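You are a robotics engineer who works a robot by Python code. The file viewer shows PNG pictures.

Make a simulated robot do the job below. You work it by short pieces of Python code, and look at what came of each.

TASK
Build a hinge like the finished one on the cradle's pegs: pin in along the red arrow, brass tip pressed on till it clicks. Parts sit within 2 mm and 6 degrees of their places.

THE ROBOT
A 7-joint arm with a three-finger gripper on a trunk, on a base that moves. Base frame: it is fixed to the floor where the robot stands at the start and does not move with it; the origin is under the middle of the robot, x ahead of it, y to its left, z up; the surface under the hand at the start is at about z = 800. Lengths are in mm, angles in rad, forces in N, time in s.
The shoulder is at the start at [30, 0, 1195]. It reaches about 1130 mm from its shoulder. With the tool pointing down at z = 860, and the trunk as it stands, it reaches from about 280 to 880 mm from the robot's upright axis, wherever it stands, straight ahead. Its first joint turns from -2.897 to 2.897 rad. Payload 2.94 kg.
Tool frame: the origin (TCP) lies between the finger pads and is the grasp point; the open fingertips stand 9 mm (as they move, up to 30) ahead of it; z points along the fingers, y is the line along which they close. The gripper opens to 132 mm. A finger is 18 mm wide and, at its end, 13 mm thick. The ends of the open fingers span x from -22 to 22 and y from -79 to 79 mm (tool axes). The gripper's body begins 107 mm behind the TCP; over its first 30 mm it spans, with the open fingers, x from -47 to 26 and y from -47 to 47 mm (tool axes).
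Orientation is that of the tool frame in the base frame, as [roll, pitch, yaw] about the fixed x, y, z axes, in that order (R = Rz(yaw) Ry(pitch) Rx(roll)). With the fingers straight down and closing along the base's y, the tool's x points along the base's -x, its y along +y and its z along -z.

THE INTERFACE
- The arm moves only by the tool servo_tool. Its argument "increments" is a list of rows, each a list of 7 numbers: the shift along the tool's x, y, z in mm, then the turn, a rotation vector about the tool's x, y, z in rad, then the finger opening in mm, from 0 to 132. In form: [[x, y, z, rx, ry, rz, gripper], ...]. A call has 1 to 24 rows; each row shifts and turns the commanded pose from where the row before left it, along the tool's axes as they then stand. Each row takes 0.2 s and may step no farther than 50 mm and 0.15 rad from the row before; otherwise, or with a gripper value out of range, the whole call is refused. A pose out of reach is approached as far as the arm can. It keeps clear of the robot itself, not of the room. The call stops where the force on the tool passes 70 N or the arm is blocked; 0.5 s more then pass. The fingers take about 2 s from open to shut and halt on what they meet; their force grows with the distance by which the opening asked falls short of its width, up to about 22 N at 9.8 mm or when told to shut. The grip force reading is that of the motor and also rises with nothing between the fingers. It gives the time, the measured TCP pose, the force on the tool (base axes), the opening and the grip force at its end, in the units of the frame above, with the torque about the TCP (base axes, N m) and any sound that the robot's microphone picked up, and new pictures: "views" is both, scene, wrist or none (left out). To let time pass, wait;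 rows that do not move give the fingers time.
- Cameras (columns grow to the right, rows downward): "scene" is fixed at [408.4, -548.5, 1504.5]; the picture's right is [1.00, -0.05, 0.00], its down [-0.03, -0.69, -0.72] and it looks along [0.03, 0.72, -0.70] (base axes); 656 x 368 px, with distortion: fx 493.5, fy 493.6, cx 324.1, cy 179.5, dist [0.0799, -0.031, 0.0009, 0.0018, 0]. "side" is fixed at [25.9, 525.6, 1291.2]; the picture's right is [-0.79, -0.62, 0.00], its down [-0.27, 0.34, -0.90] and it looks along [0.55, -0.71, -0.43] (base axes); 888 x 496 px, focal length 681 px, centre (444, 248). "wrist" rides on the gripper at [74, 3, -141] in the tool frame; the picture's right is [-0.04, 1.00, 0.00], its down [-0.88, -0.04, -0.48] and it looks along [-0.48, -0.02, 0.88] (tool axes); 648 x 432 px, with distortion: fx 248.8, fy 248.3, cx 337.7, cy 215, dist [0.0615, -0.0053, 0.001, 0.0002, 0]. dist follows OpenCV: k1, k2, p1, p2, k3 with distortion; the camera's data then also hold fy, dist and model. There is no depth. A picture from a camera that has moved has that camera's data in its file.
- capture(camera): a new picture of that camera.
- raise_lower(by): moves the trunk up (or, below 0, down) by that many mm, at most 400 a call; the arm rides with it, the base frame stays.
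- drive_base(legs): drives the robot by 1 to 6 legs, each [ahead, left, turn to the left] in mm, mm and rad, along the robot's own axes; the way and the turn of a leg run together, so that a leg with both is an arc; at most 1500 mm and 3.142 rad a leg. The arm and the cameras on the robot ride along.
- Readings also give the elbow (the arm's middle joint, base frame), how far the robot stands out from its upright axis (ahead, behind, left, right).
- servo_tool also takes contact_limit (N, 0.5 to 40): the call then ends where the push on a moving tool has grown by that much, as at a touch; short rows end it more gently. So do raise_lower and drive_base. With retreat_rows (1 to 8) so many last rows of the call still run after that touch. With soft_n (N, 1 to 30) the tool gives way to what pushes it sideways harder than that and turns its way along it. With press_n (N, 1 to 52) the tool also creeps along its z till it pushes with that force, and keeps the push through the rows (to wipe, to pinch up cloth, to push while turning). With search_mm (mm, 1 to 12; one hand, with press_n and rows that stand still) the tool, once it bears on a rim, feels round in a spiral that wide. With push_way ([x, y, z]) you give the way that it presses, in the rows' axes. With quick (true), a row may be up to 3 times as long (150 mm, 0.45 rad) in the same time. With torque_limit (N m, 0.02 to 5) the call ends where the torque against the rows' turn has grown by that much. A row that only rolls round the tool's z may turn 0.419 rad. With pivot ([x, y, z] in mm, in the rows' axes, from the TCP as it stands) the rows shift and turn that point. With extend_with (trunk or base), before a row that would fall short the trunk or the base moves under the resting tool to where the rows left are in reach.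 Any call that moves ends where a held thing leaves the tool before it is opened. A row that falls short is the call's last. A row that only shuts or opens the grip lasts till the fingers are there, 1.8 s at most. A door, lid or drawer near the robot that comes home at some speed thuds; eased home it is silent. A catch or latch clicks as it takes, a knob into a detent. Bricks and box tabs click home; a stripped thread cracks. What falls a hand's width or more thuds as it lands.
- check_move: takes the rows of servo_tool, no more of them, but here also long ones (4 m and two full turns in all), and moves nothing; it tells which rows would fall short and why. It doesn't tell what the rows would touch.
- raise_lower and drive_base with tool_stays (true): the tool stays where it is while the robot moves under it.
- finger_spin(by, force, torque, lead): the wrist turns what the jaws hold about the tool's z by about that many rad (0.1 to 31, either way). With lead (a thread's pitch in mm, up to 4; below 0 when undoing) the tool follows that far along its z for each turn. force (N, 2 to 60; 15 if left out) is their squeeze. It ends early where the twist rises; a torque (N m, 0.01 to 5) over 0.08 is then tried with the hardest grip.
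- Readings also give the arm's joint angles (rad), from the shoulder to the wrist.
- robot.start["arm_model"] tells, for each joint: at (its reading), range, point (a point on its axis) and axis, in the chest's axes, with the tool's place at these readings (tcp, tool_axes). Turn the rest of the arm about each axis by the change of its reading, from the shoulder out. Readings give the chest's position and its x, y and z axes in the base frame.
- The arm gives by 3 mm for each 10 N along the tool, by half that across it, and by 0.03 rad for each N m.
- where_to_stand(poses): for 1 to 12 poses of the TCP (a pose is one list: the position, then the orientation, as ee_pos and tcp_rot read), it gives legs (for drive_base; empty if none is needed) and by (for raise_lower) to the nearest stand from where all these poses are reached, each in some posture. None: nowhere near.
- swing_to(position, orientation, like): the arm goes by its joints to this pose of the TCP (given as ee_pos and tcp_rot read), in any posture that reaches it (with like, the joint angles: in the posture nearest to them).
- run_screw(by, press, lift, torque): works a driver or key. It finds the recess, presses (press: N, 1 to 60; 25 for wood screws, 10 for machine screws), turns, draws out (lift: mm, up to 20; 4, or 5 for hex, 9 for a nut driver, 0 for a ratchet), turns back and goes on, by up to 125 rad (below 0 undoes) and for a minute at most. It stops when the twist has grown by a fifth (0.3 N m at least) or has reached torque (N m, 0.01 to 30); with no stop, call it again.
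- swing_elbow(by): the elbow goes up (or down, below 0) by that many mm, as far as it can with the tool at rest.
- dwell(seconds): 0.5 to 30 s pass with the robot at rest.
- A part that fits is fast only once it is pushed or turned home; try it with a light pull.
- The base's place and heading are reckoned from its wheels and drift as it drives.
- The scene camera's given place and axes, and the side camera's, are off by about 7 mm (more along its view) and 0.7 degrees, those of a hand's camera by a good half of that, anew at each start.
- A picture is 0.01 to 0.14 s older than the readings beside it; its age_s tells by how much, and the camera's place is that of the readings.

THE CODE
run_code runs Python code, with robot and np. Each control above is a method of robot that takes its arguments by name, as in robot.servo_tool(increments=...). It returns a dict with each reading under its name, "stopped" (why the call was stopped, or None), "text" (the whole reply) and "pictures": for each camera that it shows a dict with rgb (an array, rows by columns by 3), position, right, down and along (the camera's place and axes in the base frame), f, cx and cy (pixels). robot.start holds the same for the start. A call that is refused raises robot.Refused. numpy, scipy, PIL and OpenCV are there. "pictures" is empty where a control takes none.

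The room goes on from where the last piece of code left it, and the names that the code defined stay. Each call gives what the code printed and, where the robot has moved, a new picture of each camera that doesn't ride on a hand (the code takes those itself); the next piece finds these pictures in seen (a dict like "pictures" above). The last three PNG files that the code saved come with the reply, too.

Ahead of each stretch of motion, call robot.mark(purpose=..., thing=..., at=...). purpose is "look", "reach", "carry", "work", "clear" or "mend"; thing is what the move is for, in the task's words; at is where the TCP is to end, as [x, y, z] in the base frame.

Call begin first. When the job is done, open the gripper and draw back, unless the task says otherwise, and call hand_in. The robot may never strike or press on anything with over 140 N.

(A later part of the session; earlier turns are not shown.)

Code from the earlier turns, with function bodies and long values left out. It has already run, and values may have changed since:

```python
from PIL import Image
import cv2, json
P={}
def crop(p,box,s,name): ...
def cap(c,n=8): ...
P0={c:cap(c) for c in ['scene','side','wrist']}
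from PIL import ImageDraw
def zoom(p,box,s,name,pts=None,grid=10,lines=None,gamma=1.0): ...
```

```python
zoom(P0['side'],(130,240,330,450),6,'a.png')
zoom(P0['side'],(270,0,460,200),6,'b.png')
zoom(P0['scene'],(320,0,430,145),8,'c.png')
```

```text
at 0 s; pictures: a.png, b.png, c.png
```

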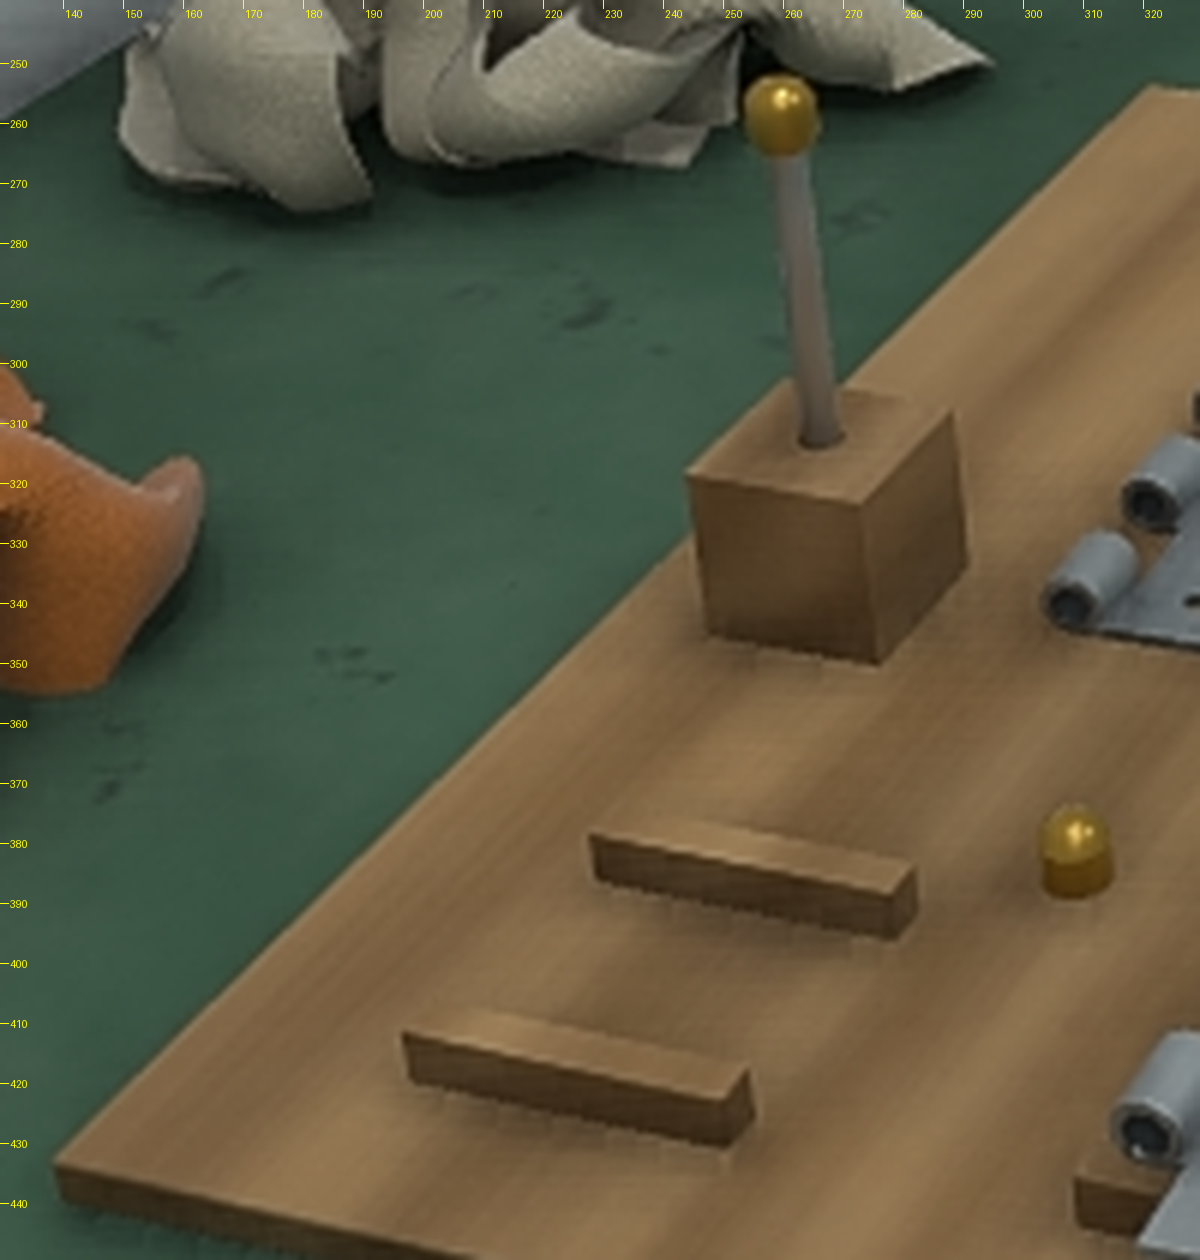

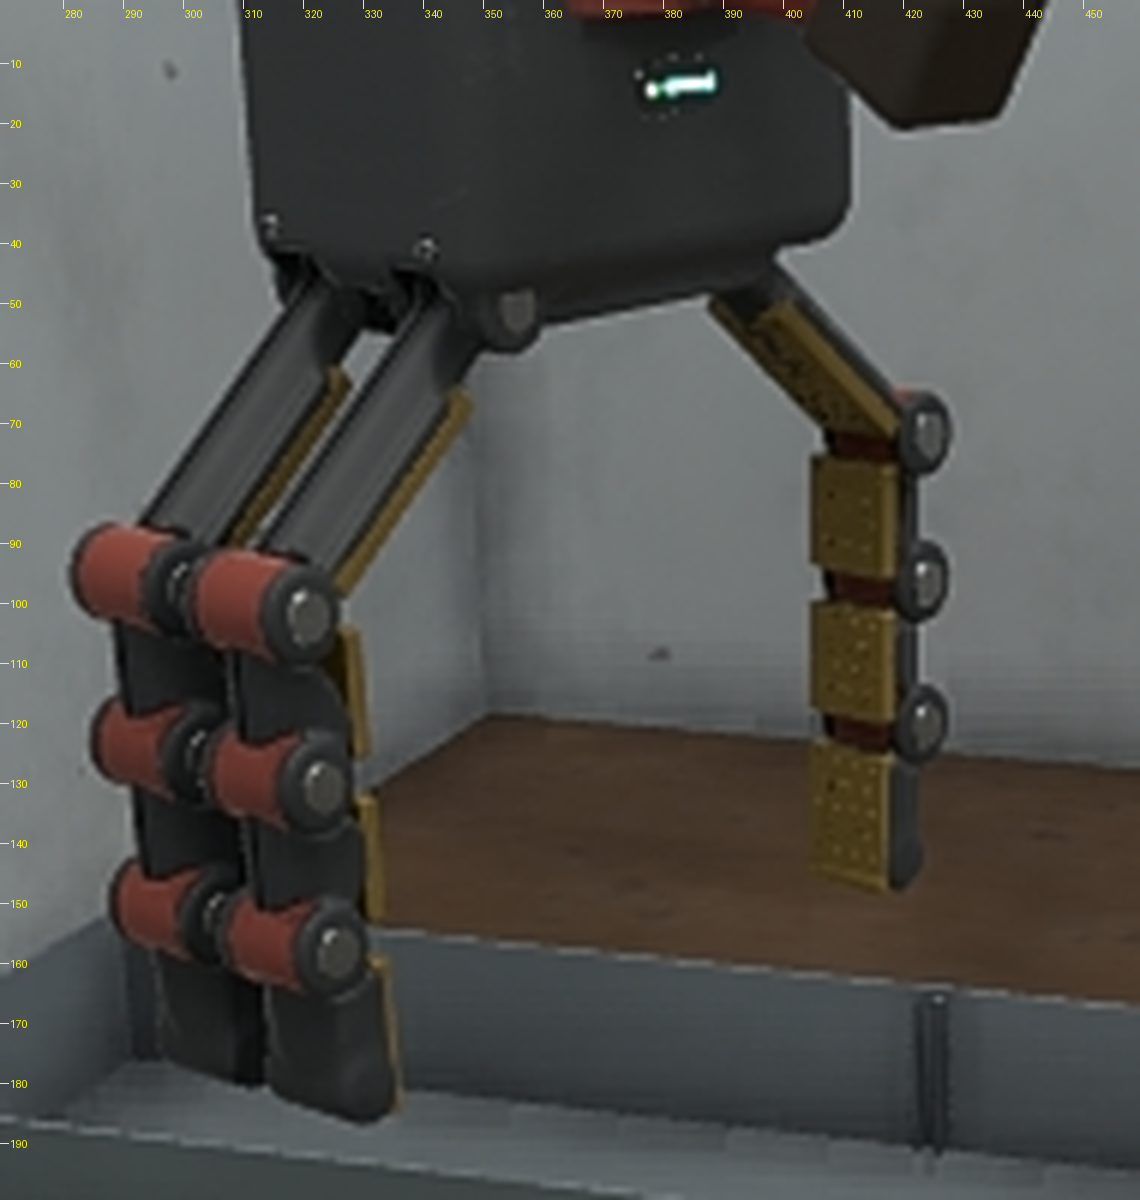

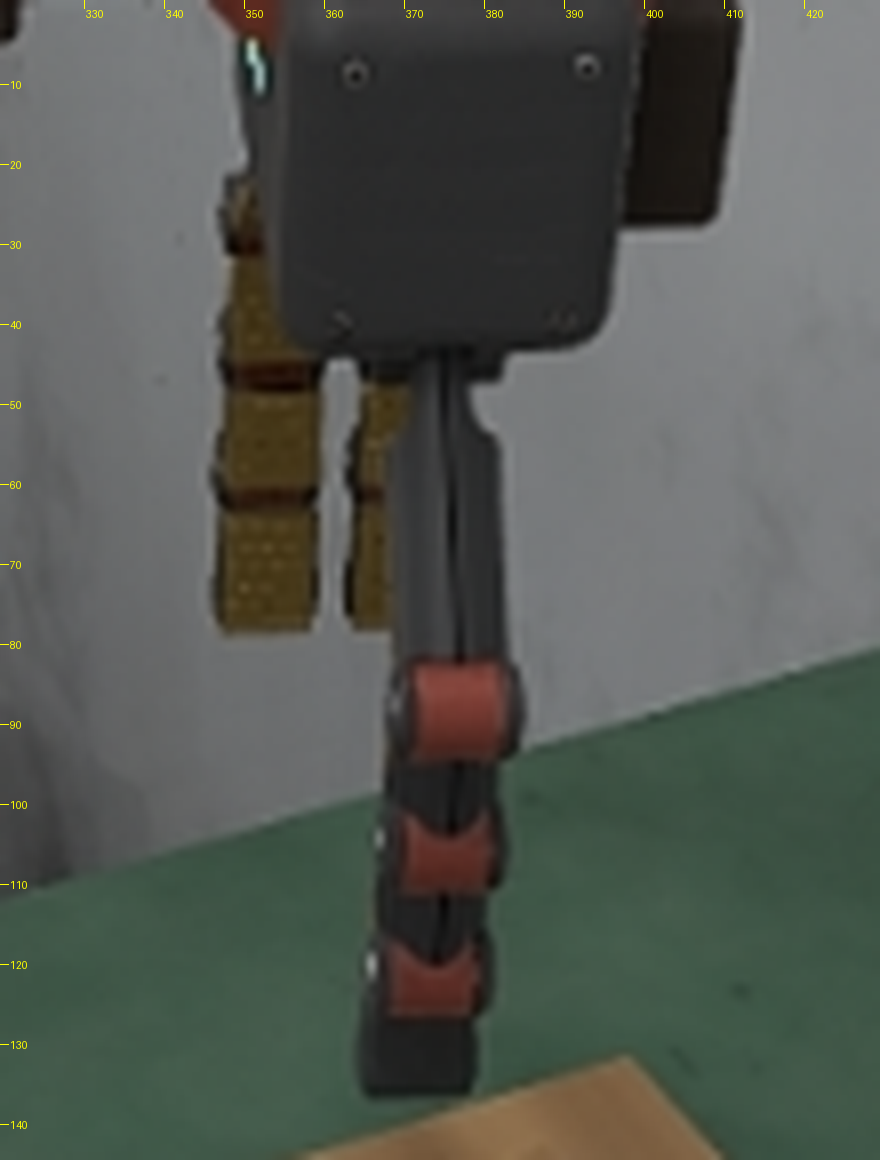

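```python
from scipy.spatial.transform import Rotation as Rot
from scipy.optimize import least_squares
np.set_printoptions(precision=2,suppress=True,linewidth=160)
def Rrpy(r): return Rot.from_euler('xyz',r).as_matrix()
def camR(p):
    R=np.array([p['right'],p['down'],p['along']]).T
    U,_,Vt=np.linalg.svd(R); return U@Vt
def projc(p,R,C,X):
    X=np.atleast_2d(X); q=(X-C)@R; x=q[:,0]/q[:,2]; y=q[:,1]/q[:,2]
    if 'dist' in p:
        k1,k2,p1,p2,k3=p['dist']; r2=x*x+y*y; g=1+k1*r2+k2*r2*r2+k3*r2**3
        x,y=x*g+2*p1*x*y+p2*(r2+2*x*x), y*g+p1*(r2+2*y*y)+2*p2*x*y
    return np.c_[p['f']*x+p['cx'],p.get('fy',p['f'])*y+p['cy']]
V={'scene':P0['scene'],'side':P0['side'],'w0':P0['wrist']}
V['scene']['kind']='scene';V['side']['kind']='side';V['w0']['kind']='wrist'
V['w0']['tp']=np.array(robot.start['ee_pos']);V['w0']['tR']=Rrpy(robot.start['tcp_rot'])
OBS={}
def add(view,org,s,d):
    for k,(X,Y) in d.items(): OBS[(view,k)]=np.array([org[0]+X/s-.5,org[1]+Y/s-.5])
add('w0',(205,80),8,dict(pA1=(503,440),pA2=(866,258),pB1=(688,637),pB2=(920,529),ct1=(438,425),ct2=(912,185),ct3=(1054,498),ct4=(607,706),cb1=(370,370),cb2=(947,66),cb3=(1141,517),cb4=(609,764),
 Ah1=(795,982),Ah2=(906,857),Ah3=(1089,845),Ac1=(688,917),Ac2=(1102,716),Fh1=(389,930),Fh2=(510,995),Fh3=(511,1103),Fh4=(184,959),Fh6=(374,1216),Fc1=(417,779),Fc2=(664,1158),Fc3=(326,1297),Fc4=(52,948),ar1=(353,549),ar2=(443,692)))
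add('w0',(340,40),6,dict(Bh1=(313,346),Bh2=(396,224),Bh3=(522,242),Bc1=(169,292),Bc2=(618,59),Bc3=(656,249),Bc4=(227,461),tip=(293,693),head=(209,1291),phole=(173,1125),k1=(82,1095),k2=(218,1042),k3=(266,1153)))
add('side',(295,255),8,dict(pA1=(1128,470),pA2=(988,715),pB1=(841,467),pB2=(736,625),ct1=(1193,440),ct2=(1005,785),ct3=(641,724),ct4=(853,408),cb1=(1283,535),cb2=(1071,955),cb3=(535,855),
 Ah1=(443,455),Ah2=(448,576),Ah3=(277,682),Ac1=(603,433),Ac2=(388,755),Fh1=(847,290),Fh2=(692,309),Fh3=(597,251),Fh4=(991,187),Fh5=(831,124),Fh6=(624,131),Fc1=(943,377),Fc2=(412,296),Fc3=(606,70),Fc4=(1099,140)))
add('scene',(315,195),8,dict(pA1=(351,451),pA2=(198,210),pB1=(510,339),pB2=(402,183),ct1=(343,514),ct2=(150,195),ct4=(590,420),cb1=(316,634),cb2=(72,230),cb4=(664,495),
 Ah1=(884,373),Ah2=(732,282),Ah3=(699,151),Ac1=(832,462),Ac2=(581,149),Fh1=(886,712),Fh2=(945,614),Fh3=(1085,629),Fh4=(961,912),Fh5=(1163,907),Fh6=(1268,778),Fc1=(716,670),Fc2=(1121,499),Fc3=(1400,849),Fc4=(973,1046),ar1=(478,665),ar2=(612,612)))
add('scene',(275,125),8,dict(Bh1=(437,466),Bh2=(340,422),Bh3=(356,342),Bc1=(393,570),Bc2=(229,310),Bc3=(361,265),Bc4=(539,516),tip=(772,477),head=(1328,210),phole=(1276,457),b2=(42,357),b3=(988,55),k2=(1155,432),k1=(1250,540),k4=(1394,487)))
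add('side',(235,365),8,dict(Bh1=(1013,309),Bh2=(1050,444),Bh3=(868,542),Bc1=(1247,227),Bc2=(967,722),Bc3=(677,655),Bc4=(990,177),tip=(594,135),b2=(1254,1012)))
add('side',(130,240),6,dict(head=(781,115),phole=(821,438),b3=(54,1162),b4=(1150,86),k3=(687,472),k2=(861,503),k1=(953,410),k4=(785,380)))
add('side',(130,240),4,dict(b1=(1447,154)))
add('scene',(270,120),5,dict(b1=(598,1194),b4=(1356,846)))
add('w0',(0,0),2,dict(b1=(336,307),b2=(894,5),b4=(531,551)))
CORR={k:np.zeros(6) for k in ['scene','side','wrist']}
VC={}
def cam(p,corr=None,vc=None):
    c=(corr or CORR)[p['kind']]
    R=camR(p); C=np.array(p['position'],float)+R@c[:3]; R=R@Rot.from_rotvec(c[3:]).as_matrix()
    if vc is not None: C=C+vc[:3]; R=Rot.from_rotvec(vc[3:]).as_matrix()@R
    return R,C
def proj(p,X): return projc(p,*cam(p),X)
def ray(p,uv):
    R,C=cam(p); K=np.array([[p['f'],0,p['cx']],[0,p.get('fy',p['f']),p['cy']],[0,0,1]])
    n=cv2.undistortPoints(np.array(uv,float).reshape(1,1,2),K,np.array(p.get('dist',np.zeros(5)),float)).ravel()
    d=R@np.r_[n,1]; return C,d/np.linalg.norm(d)
def onz(p,uv,z):
    C,d=ray(p,uv); return C+d*(z-C[2])/d[2]
def tri(l):
    A=np.zeros((3,3));b=np.zeros(3)
    for p,uv in l:
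        C,d=ray(p,uv);M=np.eye(3)-np.outer(d,d);A+=M;b+=M@C
    return np.linalg.solve(A,b)
LEVEL=[['b1','b2','b3','b4'],['ct1','ct2','ct3','ct4'],['cb1','cb2','cb3','cb4'],['Ah1','Ah2','Ah3','Ac1','Ac2'],['Bh1','Bh2','Bh3','Bc1','Bc2','Bc3','Bc4'],['Fh1','Fh2','Fh3','Fh4','Fh5','Fh6','Fc1','Fc2','Fc3','Fc4'],['pA1','pA2','pB1','pB2']]
FIX=[]  # (view, uv, world point, sigma px)
def BA(verbose=True,extra=None):
    global CORR,PT,VC
    names=sorted({k for v,k in OBS if sum(1 for v2,k2 in OBS if k2==k)>1})
    X0=np.array([tri([(V[v],uv) for (v,k),uv in OBS.items() if k==n]) for n in names]); ix={n:i for i,n in enumerate(names)}
    vs=sorted({v for v,k in OBS}); wv=[v for v in vs if V[v]['kind']=='wrist']
    byv={v:([ix[k] for (v2,k) in OBS if v2==v and k in ix],np.array([uv for (v2,k),uv in OBS.items() if v2==v and k in ix])) for v in vs}
    def un(x):
        corr={'scene':x[:6],'side':x[6:12],'wrist':x[12:18]}; n=18+6*len(wv)
        return corr,{v:x[18+6*i:24+6*i] for i,v in enumerate(wv)},x[n:].reshape(-1,3)
    def f(x):
        corr,vc,X=un(x); r=[]
        for v in vs:
            i,uv=byv[v]; r.append(((projc(V[v],*cam(V[v],corr,vc.get(v)),X[i])-uv)/0.35).ravel())
        for v,uv,W,s in FIX: r.append(((projc(V[v],*cam(V[v],corr),W)-uv)/s).ravel())
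        for k in corr:
            m=.55 if k=='wrist' else 1
            r.append(corr[k]/(m*np.array([4,4,7,.007,.007,.007])))
        for v in wv: r.append(vc[v]/np.array([.25,.25,.25,.001,.001,.001]))
        for L in LEVEL:
            z=X[[ix[n] for n in L if n in ix],2]; r.append((z-z.mean())/.3)
        if extra: r.append(extra({n:X[i] for n,i in ix.items()}))
        return np.concatenate(r)
    x0=np.r_[CORR['scene'],CORR['side'],CORR['wrist'],np.zeros(6*len(wv)),X0.ravel()]
    s=least_squares(f,x0,loss='soft_l1',f_scale=2,x_scale='jac')
    CORR,VC,X=un(s.x); PT={n:X[i] for n,i in ix.items()}
    if verbose:
        for k in CORR: print(k,CORR[k][:3],np.degrees(CORR[k][3:]))
        for v in vs:
            i,uv=byv[v]; e=projc(V[v],*cam(V[v],CORR,VC.get(v)),X[i])-uv; n=np.linalg.norm(e,axis=1)
            print(v,'rms %.2f'%np.sqrt((n**2).mean()),[(names[i[j]],round(n[j],1)) for j in range(len(n)) if n[j]>.9], (VC[v][:3],VC[v][3:]*1000) if v in VC else '')
    return s
s=BA()
for n in PT: print(n,PT[n])
```

```text
scene [ 1.66  2.42 -0.64] [-0.74 -0.19  0.29]
side [ 3.39 -6.03 -0.93] [-0.17  0.16 -0.5 ]
wrist [ 1.68 -0.54  2.31] [ 0.11 -0.17  0.09]
scene rms 0.23 [] 
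side rms 0.38 [('ct1', np.float64(2.3))] 
w0 rms 0.23 [] (array([-0.  ,  0.02, -0.01]), array([-0.11,  0.13, -0.18]))
Ac1 [591.21 -45.55 818.16]
Ac2 [550.37  44.93 818.23]
Ah1 [607.07 -23.47 818.3 ]
Ah2 [578.92   3.2  818.4 ]
Ah3 [577.89  41.86 818.39]
Bc1 [436.04  83.7  830.4 ]
Bc2 [398.92 175.48 830.36]
Bc3 [433.88 189.71 830.63]
Bc4 [471.36  97.94 830.5 ]
Bh1 [448.43 116.51 830.56]
Bh2 [425.7  132.98 830.54]
Bh3 [430.69 160.7  830.56]
Fc1 [558.19 -96.3  818.29]
Fc2 [650.02 -58.47 818.37]
Fc3 [ 683.74 -143.16  818.46]
Fc4 [ 592.37 -180.94  818.35]
Fh1 [ 590.92 -108.41  818.47]
Fh2 [607.5  -85.73 818.5 ]
Fh3 [634.92 -90.45 818.47]
Fh4 [ 595.96 -153.62  818.49]
Fh5 [ 635.04 -153.79  818.45]
Fh6 [ 662.67 -126.78  818.57]
ar1 [509.54 -96.86 823.79]
ar2 [538.25 -85.46 823.68]
b1 [ 515.37 -226.74  814.62]
b2 [351.74 177.09 814.57]
b3 [608.17 281.17 814.75]
b4 [ 771.3  -122.77  814.7 ]
cb1 [477.64 -86.93 822.31]
cb2 [432.7   22.86 822.3 ]
cb3 [509.82  53.96 822.39]
cb4 [554.35 -55.5  822.29]
ct1 [484.47 -71.29 841.56]
ct2 [449.69  16.73 841.16]
ct3 [501.7   38.38 841.2 ]
ct4 [537.3  -49.39 841.2 ]
head [640.17  85.61 929.96]
k1 [629.42  59.91 854.14]
k2 [614.54  96.15 854.61]
k3 [650.29 111.16 855.41]
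k4 [665.28  74.63 854.62]
pA1 [486.94 -58.32 844.65]
pA2 [460.     8.38 844.57]
pB1 [523.22 -30.7  844.57]
pB2 [505.24  13.79 844.57]
phole [640.35  85.17 854.9 ]
tip [529.94 118.11 821.49]
at 0 s; pictures: none, as the robot has not moved
```

```python
del OBS[('side','ct1')]
s=BA(False)
def setframe():
    global TH,U,Vv,O,RB
    d=(PT['b2']-PT['b1'])+(PT['b3']-PT['b4']); e=(PT['b4']-PT['b1'])+(PT['b3']-PT['b2'])
    TH=np.arctan2(-d[0]+e[1],d[1]+e[0]); U=np.array([np.cos(TH),np.sin(TH),0]); Vv=np.array([-np.sin(TH),np.cos(TH),0])
    O=np.mean([PT[k] for k in ['cb1','cb2','cb3','cb4','ct1','ct2','ct3','ct4']],0); O[2]=0
    RB=np.c_[U,Vv,[0,0,1]]
setframe()
toB=lambda X:(np.array(X)-O)@RB
toW=lambda X:np.array(X,float)@RB.T+O
print(np.degrees(TH),O)
for n in PT: print(n,toB(PT[n]))
tp,tR=V['w0']['tp'],V['w0']['tR']
F=np.array([[9,-66,9],[-9,-66,9],[9,-79,9],[-9,-79,9],[22,66,9],[4,66,9],[-4,66,9],[-22,66,9]])@tR.T+tp
zoom(P0['side'],(270,90,460,200),6,'a.png',pts=proj(V['side'],F))
zoom(P0['scene'],(320,50,430,145),8,'b.png',pts=proj(V['scene'],F))
zoom(P0['wrist'],(190,160,500,270),5,'c.png',pts=proj(V['w0'],F))
```

```text
22.068833843268333 [493.45 -16.48   0.  ]
Ac1 [ 79.58 -63.76 818.28]
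Ac2 [ 75.72  35.43 818.34]
Ah1 [102.57 -49.25 818.41]
Ah2 [ 86.51 -13.96 818.51]
Ah3 [100.07  22.26 818.5 ]
Bc1 [-15.65 114.28 830.5 ]
Bc2 [-15.57 213.27 830.45]
Bc3 [ 22.17 213.34 830.71]
Bc4 [ 22.43 114.22 830.6 ]
Bh1 [  8.16 140.04 830.65]
Bh2 [ -6.72 163.83 830.64]
Bh3 [  8.31 187.65 830.65]
Fc1 [ 29.92 -98.39 818.44]
Fc2 [129.22 -97.81 818.51]
Fc3 [ 128.65 -188.95  818.61]
Fc4 [  29.8  -189.66  818.51]
Fh1 [  55.7  -121.9   818.62]
Fh2 [  79.58 -107.1   818.65]
Fh3 [ 103.21 -121.77  818.61]
Fh4 [  43.39 -165.69  818.64]
Fh5 [  79.53 -180.53  818.6 ]
Fh6 [ 115.29 -165.86  818.71]
ar1 [-15.35 -80.62 823.88]
ar2 [ 15.53 -80.84 823.78]
b1 [ -58.75 -203.21  814.75]
b2 [-58.69 232.47 814.66]
b3 [217.97 232.77 814.83]
b4 [ 217.46 -202.93  814.8 ]
cb1 [-41.2  -59.46 822.46]
cb2 [-41.6   59.15 822.45]
cb3 [ 41.53  59.05 822.53]
cb4 [ 41.69 -59.12 822.43]
ct1 [-28.81 -46.99 841.03]
ct2 [-28.12  47.03 841.04]
ct3 [ 28.25  47.49 841.03]
ct4 [ 28.25 -47.15 841.06]
head [174.28  39.45 930.  ]
k1 [154.62  19.64 854.2 ]
k2 [154.46  58.82 854.67]
k3 [193.25  59.28 855.42]
k4 [193.4   19.84 854.67]
pA1 [-21.83 -36.44 844.81]
pA2 [-21.74  35.5  844.72]
pB1 [ 22.16 -24.46 844.72]
pB2 [ 22.21  23.52 844.72]
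phole [174.25  38.95 854.95]
tip [ 84.29 110.92 821.57]
at 0 s; pictures: a.png, b.png, c.png
```

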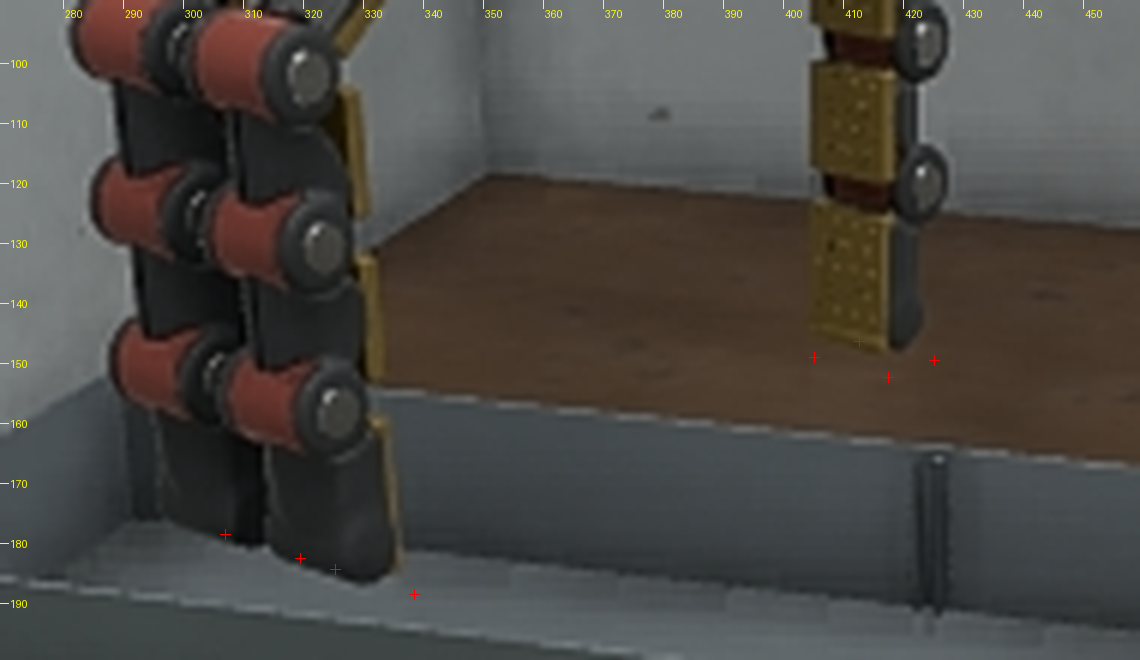

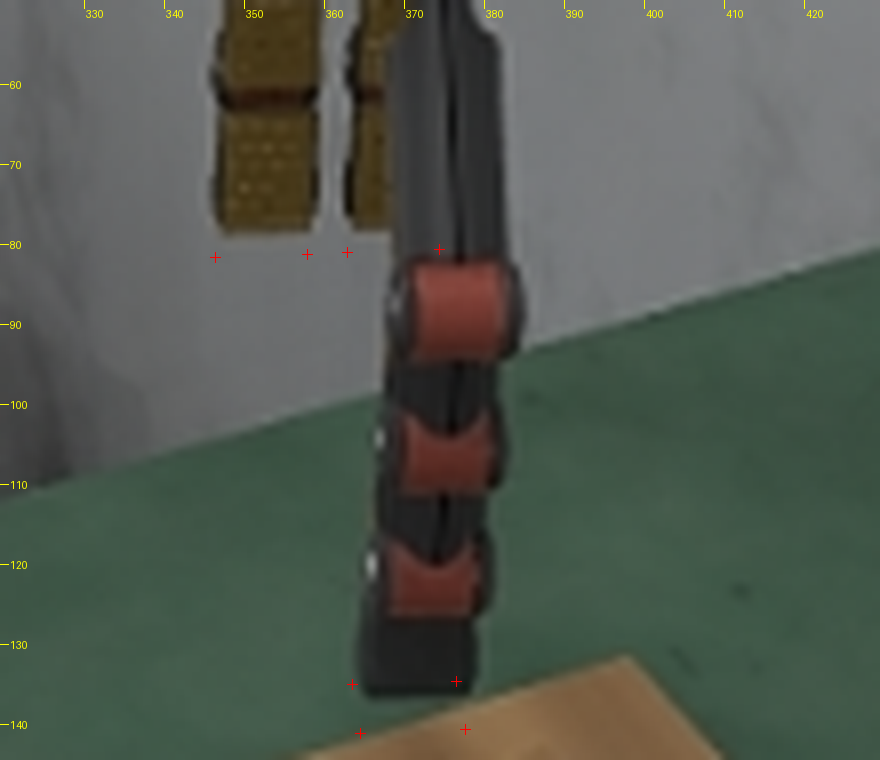

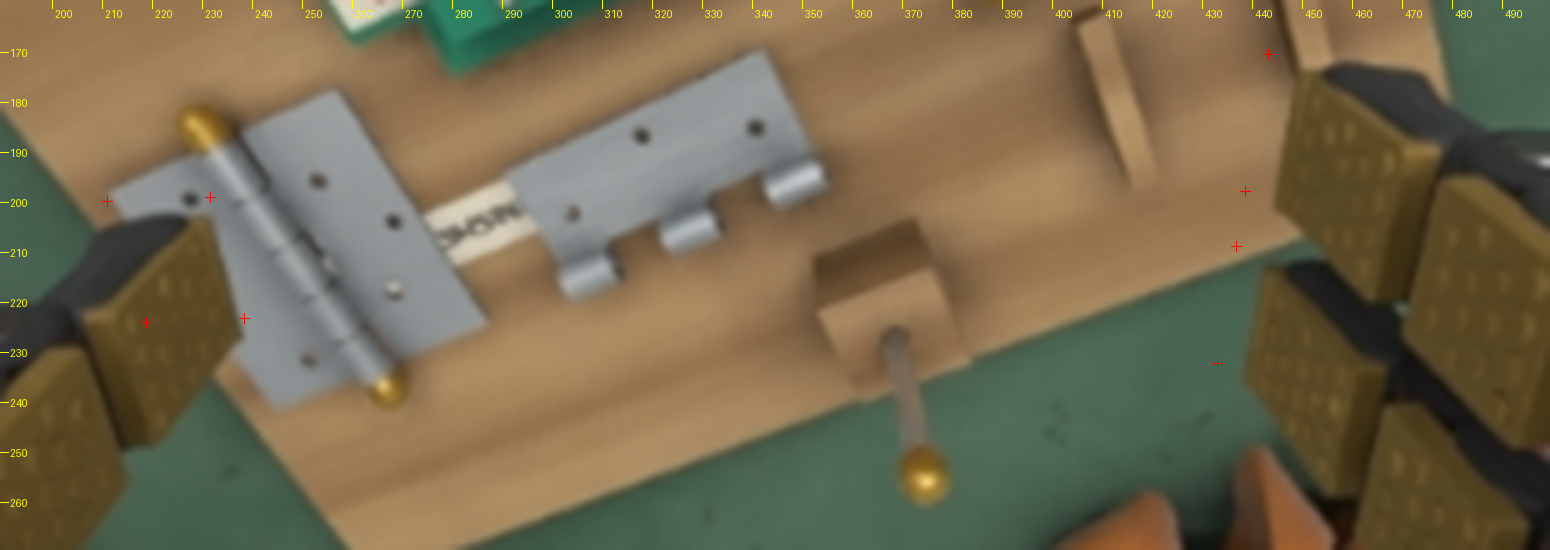

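```python
zoom(P0['wrist'],(55,190,255,345),7,'a.png',gamma=.7)
zoom(P0['wrist'],(425,160,648,305),6.5,'b.png',gamma=.7)
def rect(p,o,a,b,w,h,s):
    jj,ii=np.meshgrid(np.arange(int(w*s)),np.arange(int(h*s)))
    X=np.array(o)+jj.reshape(-1,1)/s*np.array(a)+ii.reshape(-1,1)/s*np.array(b)
    uv=proj(p,toW(X)).astype(np.float32).reshape(jj.shape+(2,))
    return cv2.remap(p['rgb'],uv[...,0],uv[...,1],cv2.INTER_CUBIC)
Image.fromarray(np.vstack([rect(V[k],[-28.5,30,845],[0,-1,0],[0,0,-1],85,28,10) for k in ['scene','side']])).save('c.png')
```

```text
at 0 s; pictures: a.png, b.png, c.png
```

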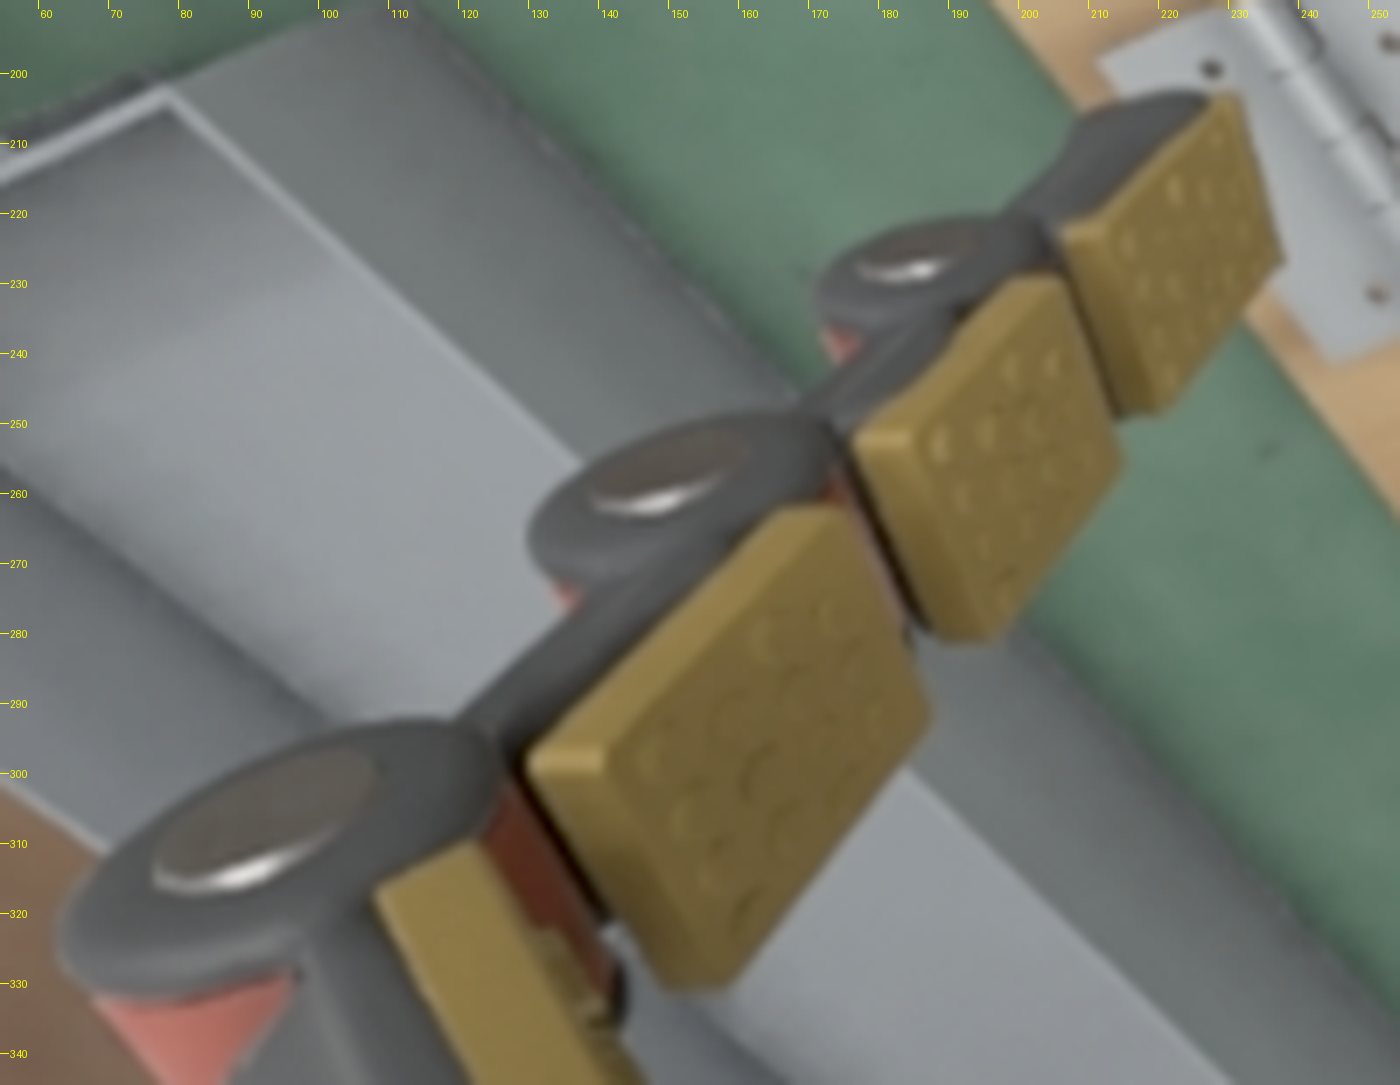

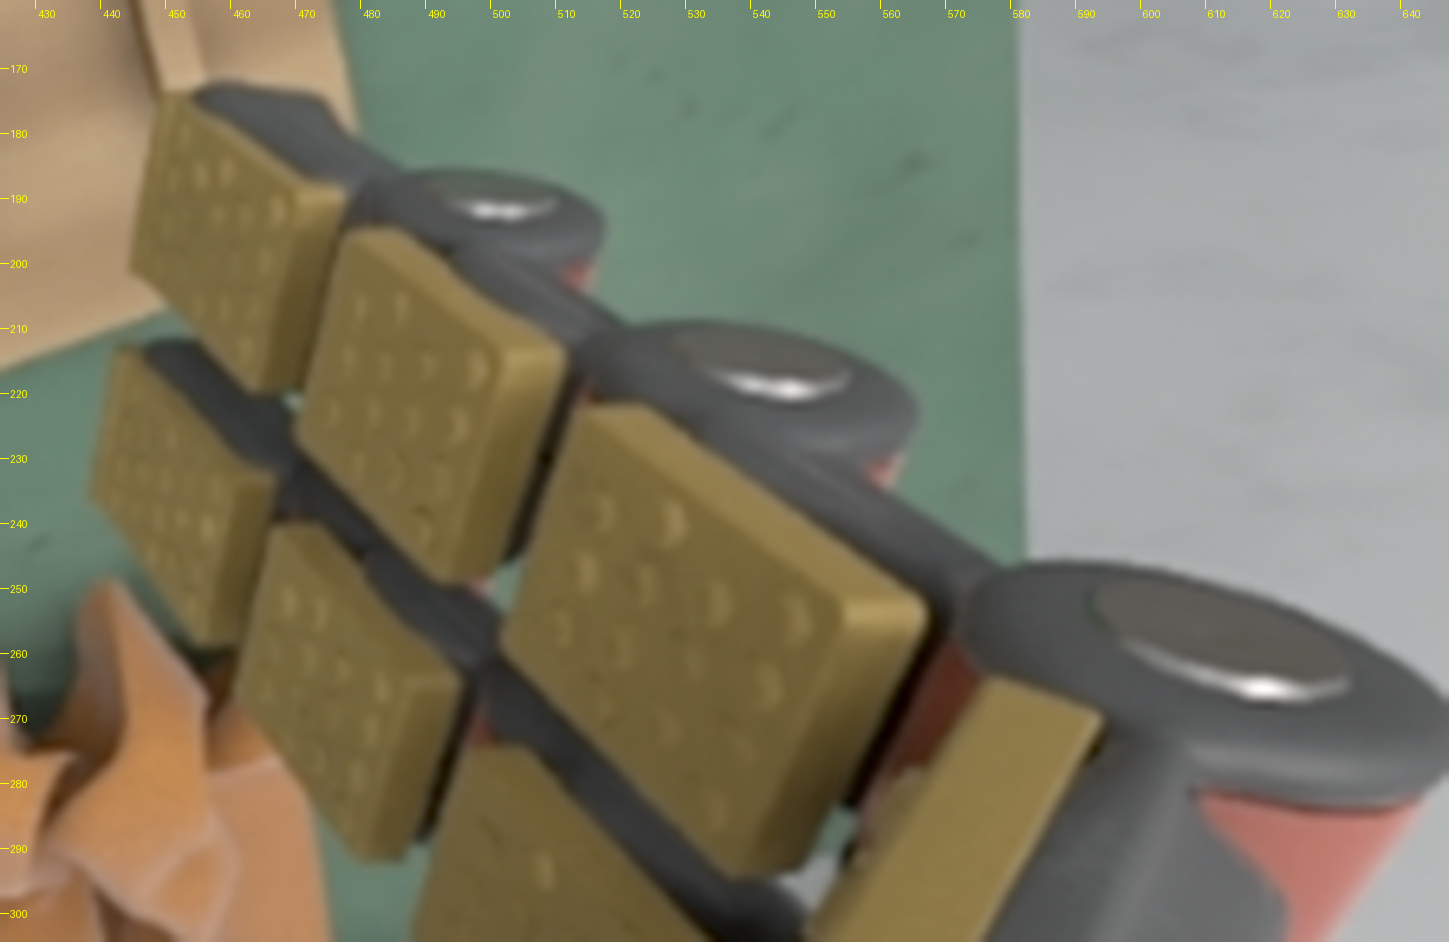

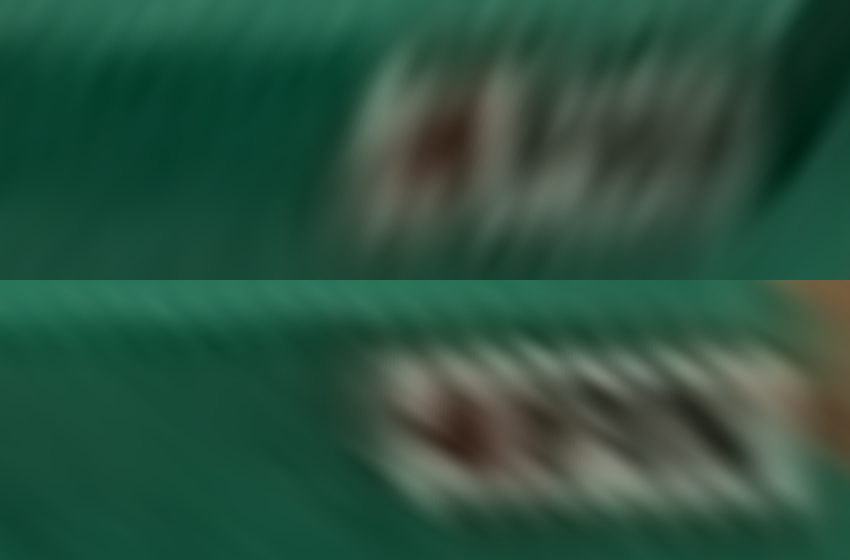

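```python
add('w0',(55,190),7,dict(T1=(1238,92),T2=(1286,260),T3=(1098,228),T4=(1160,420),t1=(266,812),t2=(668,466),t3=(916,252)))
add('w0',(425,160),6.5,dict(G1=(161,90),G2=(128,270),G3=(298,188),G4=(252,397),H1=(116,344),H2=(87,495),H3=(240,472),H4=(200,650),f1=(1222,632),f2=(764,358),f3=(502,193)))
add('side',(270,0),6,dict(T1=(884,891),T2=(813,873),T3=(884,757),T4=(812,742),t1=(928,432),t2=(927,579),t3=(926,722),f1=(308,614),f2=(324,784),f3=(339,947)))
add('scene',(320,0),8,dict(G1=(221,636),G2=(314,633),G3=(226,512),G4=(318,509),H1=(352,631)))
def extra(X):
    t=lambda n:(X[n]-V['w0']['tp'])@V['w0']['tR']
    r=[(t('T1')[0]+t('T2')[0])/.4,(t('T3')[0]+t('T4')[0])/.4,(t('G2')[0]+t('H1')[0])/.4]
    r+=[(t(n)[1]+66)/.4 for n in ['T1','T2','T3','T4']]+[(t(n)[1]-66)/.4 for n in ['G1','G2','G3','G4','H1']]
    z=np.array([t(n)[2] for n in ['T1','T2','G1','G2','H1']]); r+=list((z-z.mean())/.3)+[(z.mean()-8.5)/1.]
    for i in '123': r+=[(t('t'+i)[1]+t('f'+i)[1])/.4,(t('t'+i)[2]-t('f'+i)[2])/.4]
    return np.array(r)
s=BA(True,extra); setframe()
print(np.degrees(TH),O)
for n in PT:
    print(n,(PT[n]-tp)@tR if (n[0] in 'TGHtf' and n!='tip') else toB(PT[n]))
```

```text
scene [1.35 5.06 4.36] [-0.78 -0.21  0.16]
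side [ 5.49 -3.75  5.04] [-0.16  0.07 -0.6 ]
wrist [-0.12 -1.84  6.12] [ 0.23 -0.11 -0.02]
scene rms 0.26 [] 
side rms 0.24 [] 
w0 rms 0.21 [] (array([-0.01, -0.  , -0.03]), array([-0.11,  0.25, -0.04]))
22.185051630663043 [492.94 -17.61   0.  ]
Ac1 [ 79.16 -63.36 816.07]
Ac2 [ 75.32  35.27 816.13]
Ah1 [102.02 -48.93 816.2 ]
Ah2 [ 86.04 -13.85 816.3 ]
Ah3 [ 99.54  22.17 816.29]
Bc1 [-15.56 113.68 828.19]
Bc2 [-15.5  212.22 828.16]
Bc3 [ 22.05 212.27 828.41]
Bc4 [ 22.32 113.63 828.29]
Bh1 [  8.13 139.32 828.34]
Bh2 [ -6.69 163.   828.33]
Bh3 [  8.27 186.7  828.34]
Fc1 [ 29.76 -97.82 816.23]
Fc2 [128.54 -97.22 816.3 ]
Fc3 [ 128.   -187.87  816.39]
Fc4 [  29.64 -188.59  816.3 ]
Fh1 [  55.4  -121.19  816.41]
Fh2 [  79.15 -106.47  816.44]
Fh3 [ 102.67 -121.06  816.4 ]
Fh4 [  43.16 -164.74  816.43]
Fh5 [  79.14 -179.53  816.39]
Fh6 [ 114.69 -164.9   816.5 ]
G1 [21.73 65.92  8.03]
G2 [ 3.87 65.9   8.02]
G3 [ 22.68  65.88 -17.85]
G4 [  4.71  65.88 -18.12]
H1 [-3.98 65.96  7.94]
T1 [  8.61 -65.94   7.81]
T2 [ -8.74 -65.85   7.81]
T3 [  9.11 -66.54 -17.37]
T4 [ -8.88 -66.82 -17.03]
ar1 [-15.31 -80.18 821.73]
ar2 [ 15.41 -80.38 821.61]
b1 [ -58.45 -202.1   812.55]
b2 [-58.44 231.36 812.48]
b3 [216.83 231.54 812.62]
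b4 [ 216.37 -201.8   812.58]
cb1 [-41.   -59.14 820.22]
cb2 [-41.39  58.83 820.2 ]
cb3 [ 41.33  58.73 820.28]
cb4 [ 41.45 -58.78 820.19]
ct1 [-28.67 -46.76 838.7 ]
ct2 [-27.96  46.77 838.7 ]
ct3 [ 28.14  47.21 838.67]
ct4 [ 28.1  -46.87 838.73]
f1 [ 23.53  78.93 -72.65]
f2 [ 23.44  78.18 -47.13]
f3 [ 23.48  77.86 -21.87]
head [173.34  39.27 927.23]
k1 [153.8   19.58 851.81]
k2 [153.65  58.54 852.25]
k3 [192.24  58.94 852.93]
k4 [192.38  19.81 852.29]
pA1 [-21.7  -36.24 842.45]
pA2 [-21.61  35.3  842.36]
pB1 [ 22.06 -24.3  842.37]
pB2 [ 22.11  23.41 842.36]
phole [173.32  38.78 852.55]
t1 [ 10.47 -78.7  -72.54]
t2 [ 10.36 -78.   -47.05]
t3 [  9.96 -77.58 -21.53]
tip [ 83.86 110.35 819.3 ]
at 0 s; pictures: none, as the robot has not moved
```

```python
def onplane(p,uv,P0_,n):
    C,d=ray(p,uv); return C+d*((P0_-C)@n)/(d@n)
z2=lambda org,s,X,Y:np.array([org[0]+X/s-.5,org[1]+Y/s-.5])
for xx in [23.5,25,27]:
    q=(onplane(V['side'],z2((270,0),6,515,311),tp+tR[:,0]*xx,tR[:,0])-tp)@tR
    q2=(onplane(V['w0'],z2((0,0),2,1075,822),tp+tR[:,0]*xx,tR[:,0])-tp)@tR
    print(q,q2,np.hypot(78.9-q[1],-72.6-q[2]))
print((tri([(V['side'],z2((270,0),6,515,311)),(V['w0'],z2((0,0),2,1075,822))])-tp)@tR)
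def circ(c,r,a,b,n=24):
    t=np.linspace(0,2*np.pi,n+1)[:,None]; return np.array(c)+r*(np.cos(t)*np.array(a)+np.sin(t)*np.array(b))
M=dict(L=49.5,W=45.3,hu=21.9,R=7.0,r=4.4,t=2.8,ax=7.0,in_=7.6)
def leaflines(kind):
    L,W,R,t=M['L'],M['W'],M['R'],M['t']; k=2*L/5; out=[np.array([[-M['in_'],-L,t],[-W,-L,t],[-W,L,t],[-M['in_'],L,t],[-M['in_'],-L,t]])]
    for c in ([-2*k,0,2*k] if kind=='A' else [-k,k]):
        for e in (-1,1):
            out.append(circ([0,c+e*(k/2-.2),M['ax']],R,[1,0,0],[0,0,1]))
    h=35.7 if kind=='A' else 23.8
    for c in [(-M['hu'],-h),(-M['hu'],h),(-36.6,0)]: out.append(circ([*c,t],2.9,[1,0,0],[0,1,0]))
    return out
def leafpose(k):
    a,b=PT[k+'h1'],PT[k+'h3']; d=(b-a)+(PT[k+'c2']-PT[k+'c1']); th=np.arctan2(-d[0],d[1]); R=Rot.from_euler('z',th).as_matrix()
    return R,(a+b)/2+R@[M['hu'],0,-M['t']]
def LL(p,kind,R,o): return [proj(p,l@R.T+o) for l in leaflines(kind)]
RA,oA=leafpose('A'); RBl,oB=leafpose('B')
print(toB(oA),toB(oB),Rot.from_matrix(RA).as_euler('xyz',degrees=True),Rot.from_matrix(RBl).as_euler('xyz',degrees=True))
zoom(V['side'],(295,285,400,465),7,'a.png',lines=LL(V['side'],'A',RA,oA)+LL(V['side'],'B',RBl,oB))
zoom(V['scene'],(295,150,450,260),8,'b.png',lines=LL(V['scene'],'A',RA,oA)+LL(V['scene'],'B',RBl,oB))
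```

```text
[  23.5    34.01 -109.66] [  23.5    33.08 -110.56] 58.20641537456682
[  25.     35.5  -110.02] [  25.     32.17 -111.25] 57.30685772538155
[  27.     37.48 -110.51] [  27.     30.95 -112.16] 56.1496388078017
[  22.83   33.52 -109.86]
[122.67 -12.57 813.45] [ 30.1  162.98 825.54] [ 0.    0.   24.32] [ 0.    0.   22.11]
at 0 s; pictures: a.png, b.png
```

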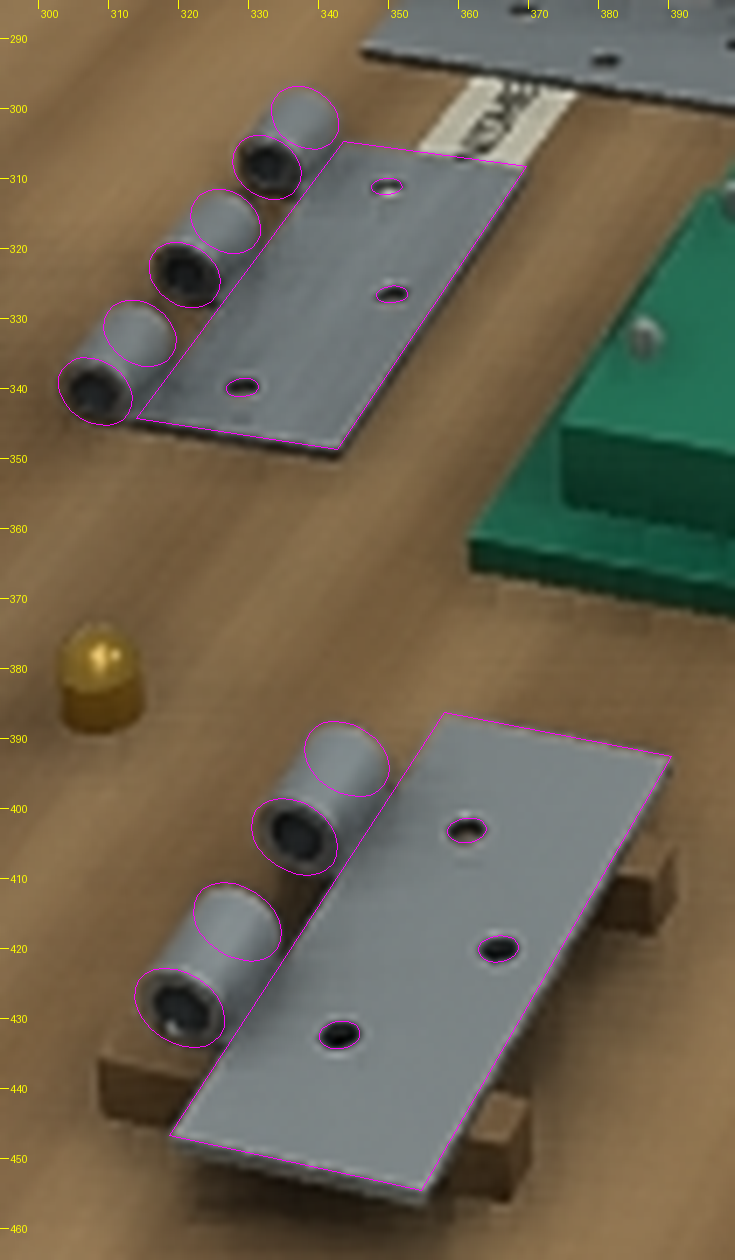

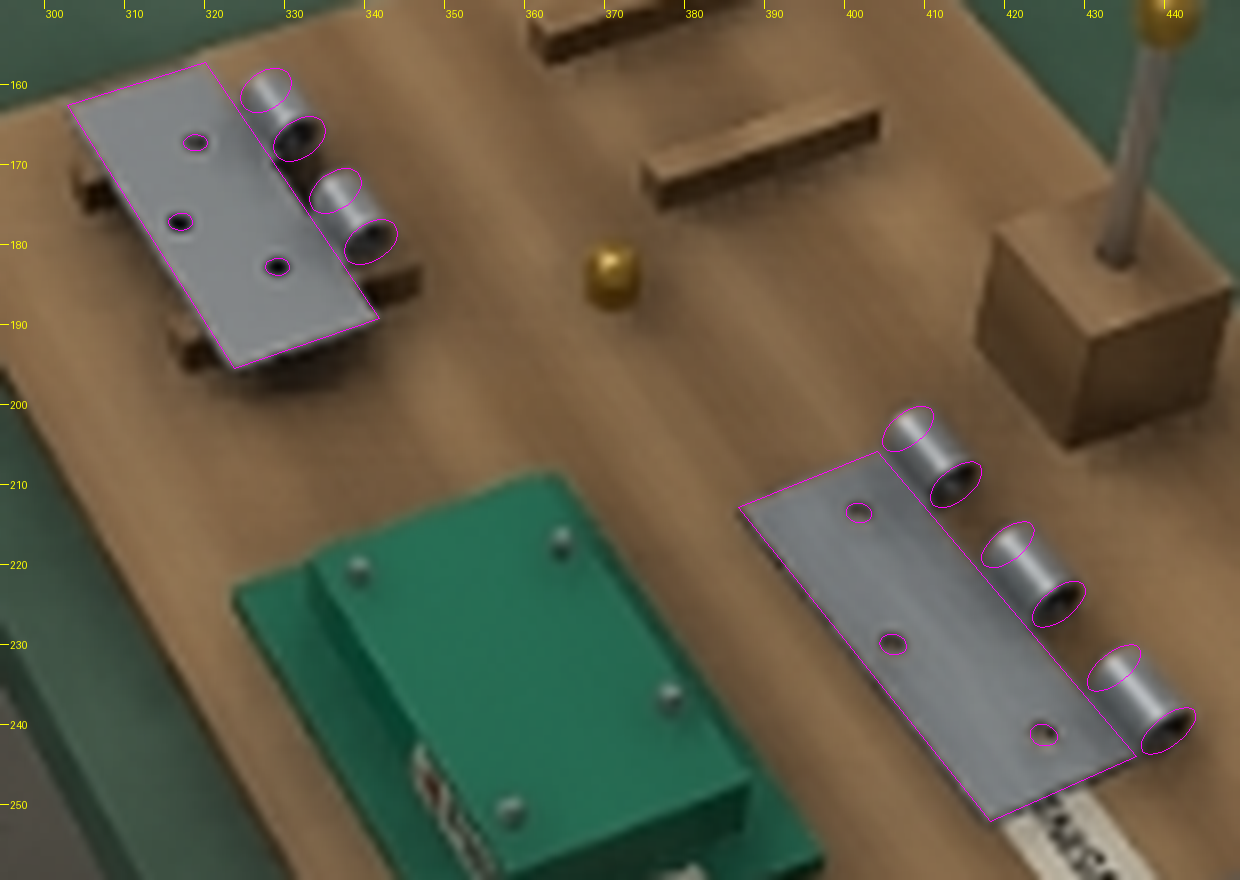

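```python
from scipy.spatial.transform import Slerp
S=dict(robot.start)
def pose(r=None):
    r=r or S; return np.array(r['ee_pos'],float),Rrpy(r['tcp_rot'])
def tipz(g): return -110+np.sqrt(58.8**2-(g/2+12.9-33.5)**2)+81.0
RD=np.diag([-1.,1,-1])
def Rdown(yaw): return Rot.from_euler('z',yaw).as_matrix()@RD
def rows_from(poses,grips,start=None):
    p,R=start or pose(); rows=[]
    for (q,Q),g in zip(poses,grips):
        rows.append([*map(float,R.T@(q-p)),*map(float,Rot.from_matrix(R.T@Q).as_rotvec()),float(g)]); p,R=q,Q
    return rows
def path(wps,vmax=36,wmax=.13,blend=25,nmin=2,start=None):
    # smooth path through waypoints (p,R), corners rounded, eased at both ends
    W=[start or pose()]+list(wps)
    d=[max(np.linalg.norm(b[0]-a[0])/vmax,Rot.from_matrix(a[1].T@b[1]).magnitude()/wmax,1e-3) for a,b in zip(W,W[1:])]
    T=np.r_[0,np.cumsum(d)]; N=600; t=np.linspace(0,T[-1],N)
    Pp=np.array([np.interp(t,T,[w[0][i] for w in W]) for i in range(3)]).T
    Q=Slerp(T,Rot.from_matrix([w[1] for w in W]))(t).as_quat()
    for i in range(1,N):
        if Q[i]@Q[i-1]<0: Q[i]*=-1
    A=np.c_[Pp,Q]; h=min(int(blend/vmax/T[-1]*N),N//3) if len(W)>2 else 0
    B=np.array([A[i-min(h,i,N-1-i):i+min(h,i,N-1-i)+1].mean(0) for i in range(N)])
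    n=max(nmin,int(np.ceil(T[-1]+2)))
    w=np.array([min(1,(i+1)/3,(n-i)/3) for i in range(n)]); s=np.cumsum(w)/w.sum()
    out=[]
    for x in s:
        b=np.array([np.interp(x*(N-1),np.arange(N),B[:,j]) for j in range(7)])
        out.append((b[:3],Rot.from_quat(b[3:]).as_matrix()))
    return out
def show(r):
    p,R=pose(r)
    print('t',r['time'],'stop',r['stopped'],'posB',toB(p),'F_B',np.array(r['wrist_force'])@RB,'T_B',np.array(r['ft_torque'])@RB,'gap',r['finger_gap'],'grip',r['grip_force'],'q',r['joint angles'],{k:r[k] for k in r if k not in robot.start})
GRIP=132
def servo(rows,**kw):
    global S,GRIP
    for i in range(0,len(rows),24):
        S=robot.servo_tool(increments=rows[i:i+24],**kw); GRIP=rows[i:i+24][-1][6]
        if S['stopped']: break
    show(S); return S
def go(wps,g=None,vmax=36,wmax=.13,blend=25,nmin=2,gspan=(0,1),**kw):
    ps=path(wps,vmax,wmax,blend,nmin); g=GRIP if g is None else g
    f=np.clip((np.arange(1,len(ps)+1)/len(ps)-gspan[0])/(gspan[1]-gspan[0]),0,1)
    r=servo(rows_from(ps,GRIP+(g-GRIP)*f),**kw); p,R=pose()
    print('  err B',(p-wps[-1][0])@RB,'rot deg B',np.degrees(Rot.from_matrix(R@wps[-1][1].T).as_rotvec())@RB); return r
def wview(name,n=6):
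    p=cap('wrist',n); p['kind']='wrist'; p['tp'],p['tR']=pose(); p['gap']=S['finger_gap']; V[name]=p; return p
def fview(c,n=3):
    p=cap(c,n); p['kind']=c; return p
yawA=Rot.from_matrix(RA).as_euler('xyz')[2]
gA=oA+RA@[-8,0,0]; gA[2]=895
robot.mark(purpose='reach',thing='three-knuckle hinge leaf',at=[float(gA[0]),float(gA[1]),837.])
go([(gA,Rdown(yawA))],g=116)
print(S['text'])
w=wview('w1')
names=[n for n in PT if not(n[0] in 'TGHtf' and n!='tip')]
zoom(w,(0,0,648,432),2.2,'a.png',pts=proj(w,np.array([PT[n] for n in names])),grid=50)
```

```text
t 2.8 stop None posB [111.7  -12.28 895.9 ] F_B [-1.    0.73 -0.2 ] T_B [ 0.04  0.   -0.03] gap 115.9 grip 0.0 q [-0.023, 0.442, 0.522, 1.592, -0.003, 0.578, -0.398] {"joints allow a turn about the tool's z of": [3.316, -2.618]}
  err B [-2.98  0.59  0.9 ] rot deg B [-0.21  0.05  0.01]
time: 2.8
ee_pos: [601.0, 13.2, 895.9]
tcp_rot: [-3.138, -0.001, -2.717]
wrist_force: [-1.2, 0.3, -0.2]
ft_torque: [0.04, 0.02, -0.03]
finger_gap: 115.9
grip_force: 0.0
joint angles: [-0.023, 0.442, 0.522, 1.592, -0.003, 0.578, -0.398]
elbow: [332.4, 7.0, 1488.0]
joints allow a turn about the tool's z of: [3.316, -2.618]
trunk travel left (down, up): [-259.0, 281.0]
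robot x, y, heading: [-1.1, 0.7, 0.002]
stands out: [655.0, 270.0, 272.0, 270.0]
chest position: [6.5, 1.7, 1193.0]
chest axes: [[1.0, 0.0, -0.0051], [0.0, 1.0, -0.0011], [0.0051, 0.0011, 1.0]]
at 3 s; pictures: scene, side, a.png
```

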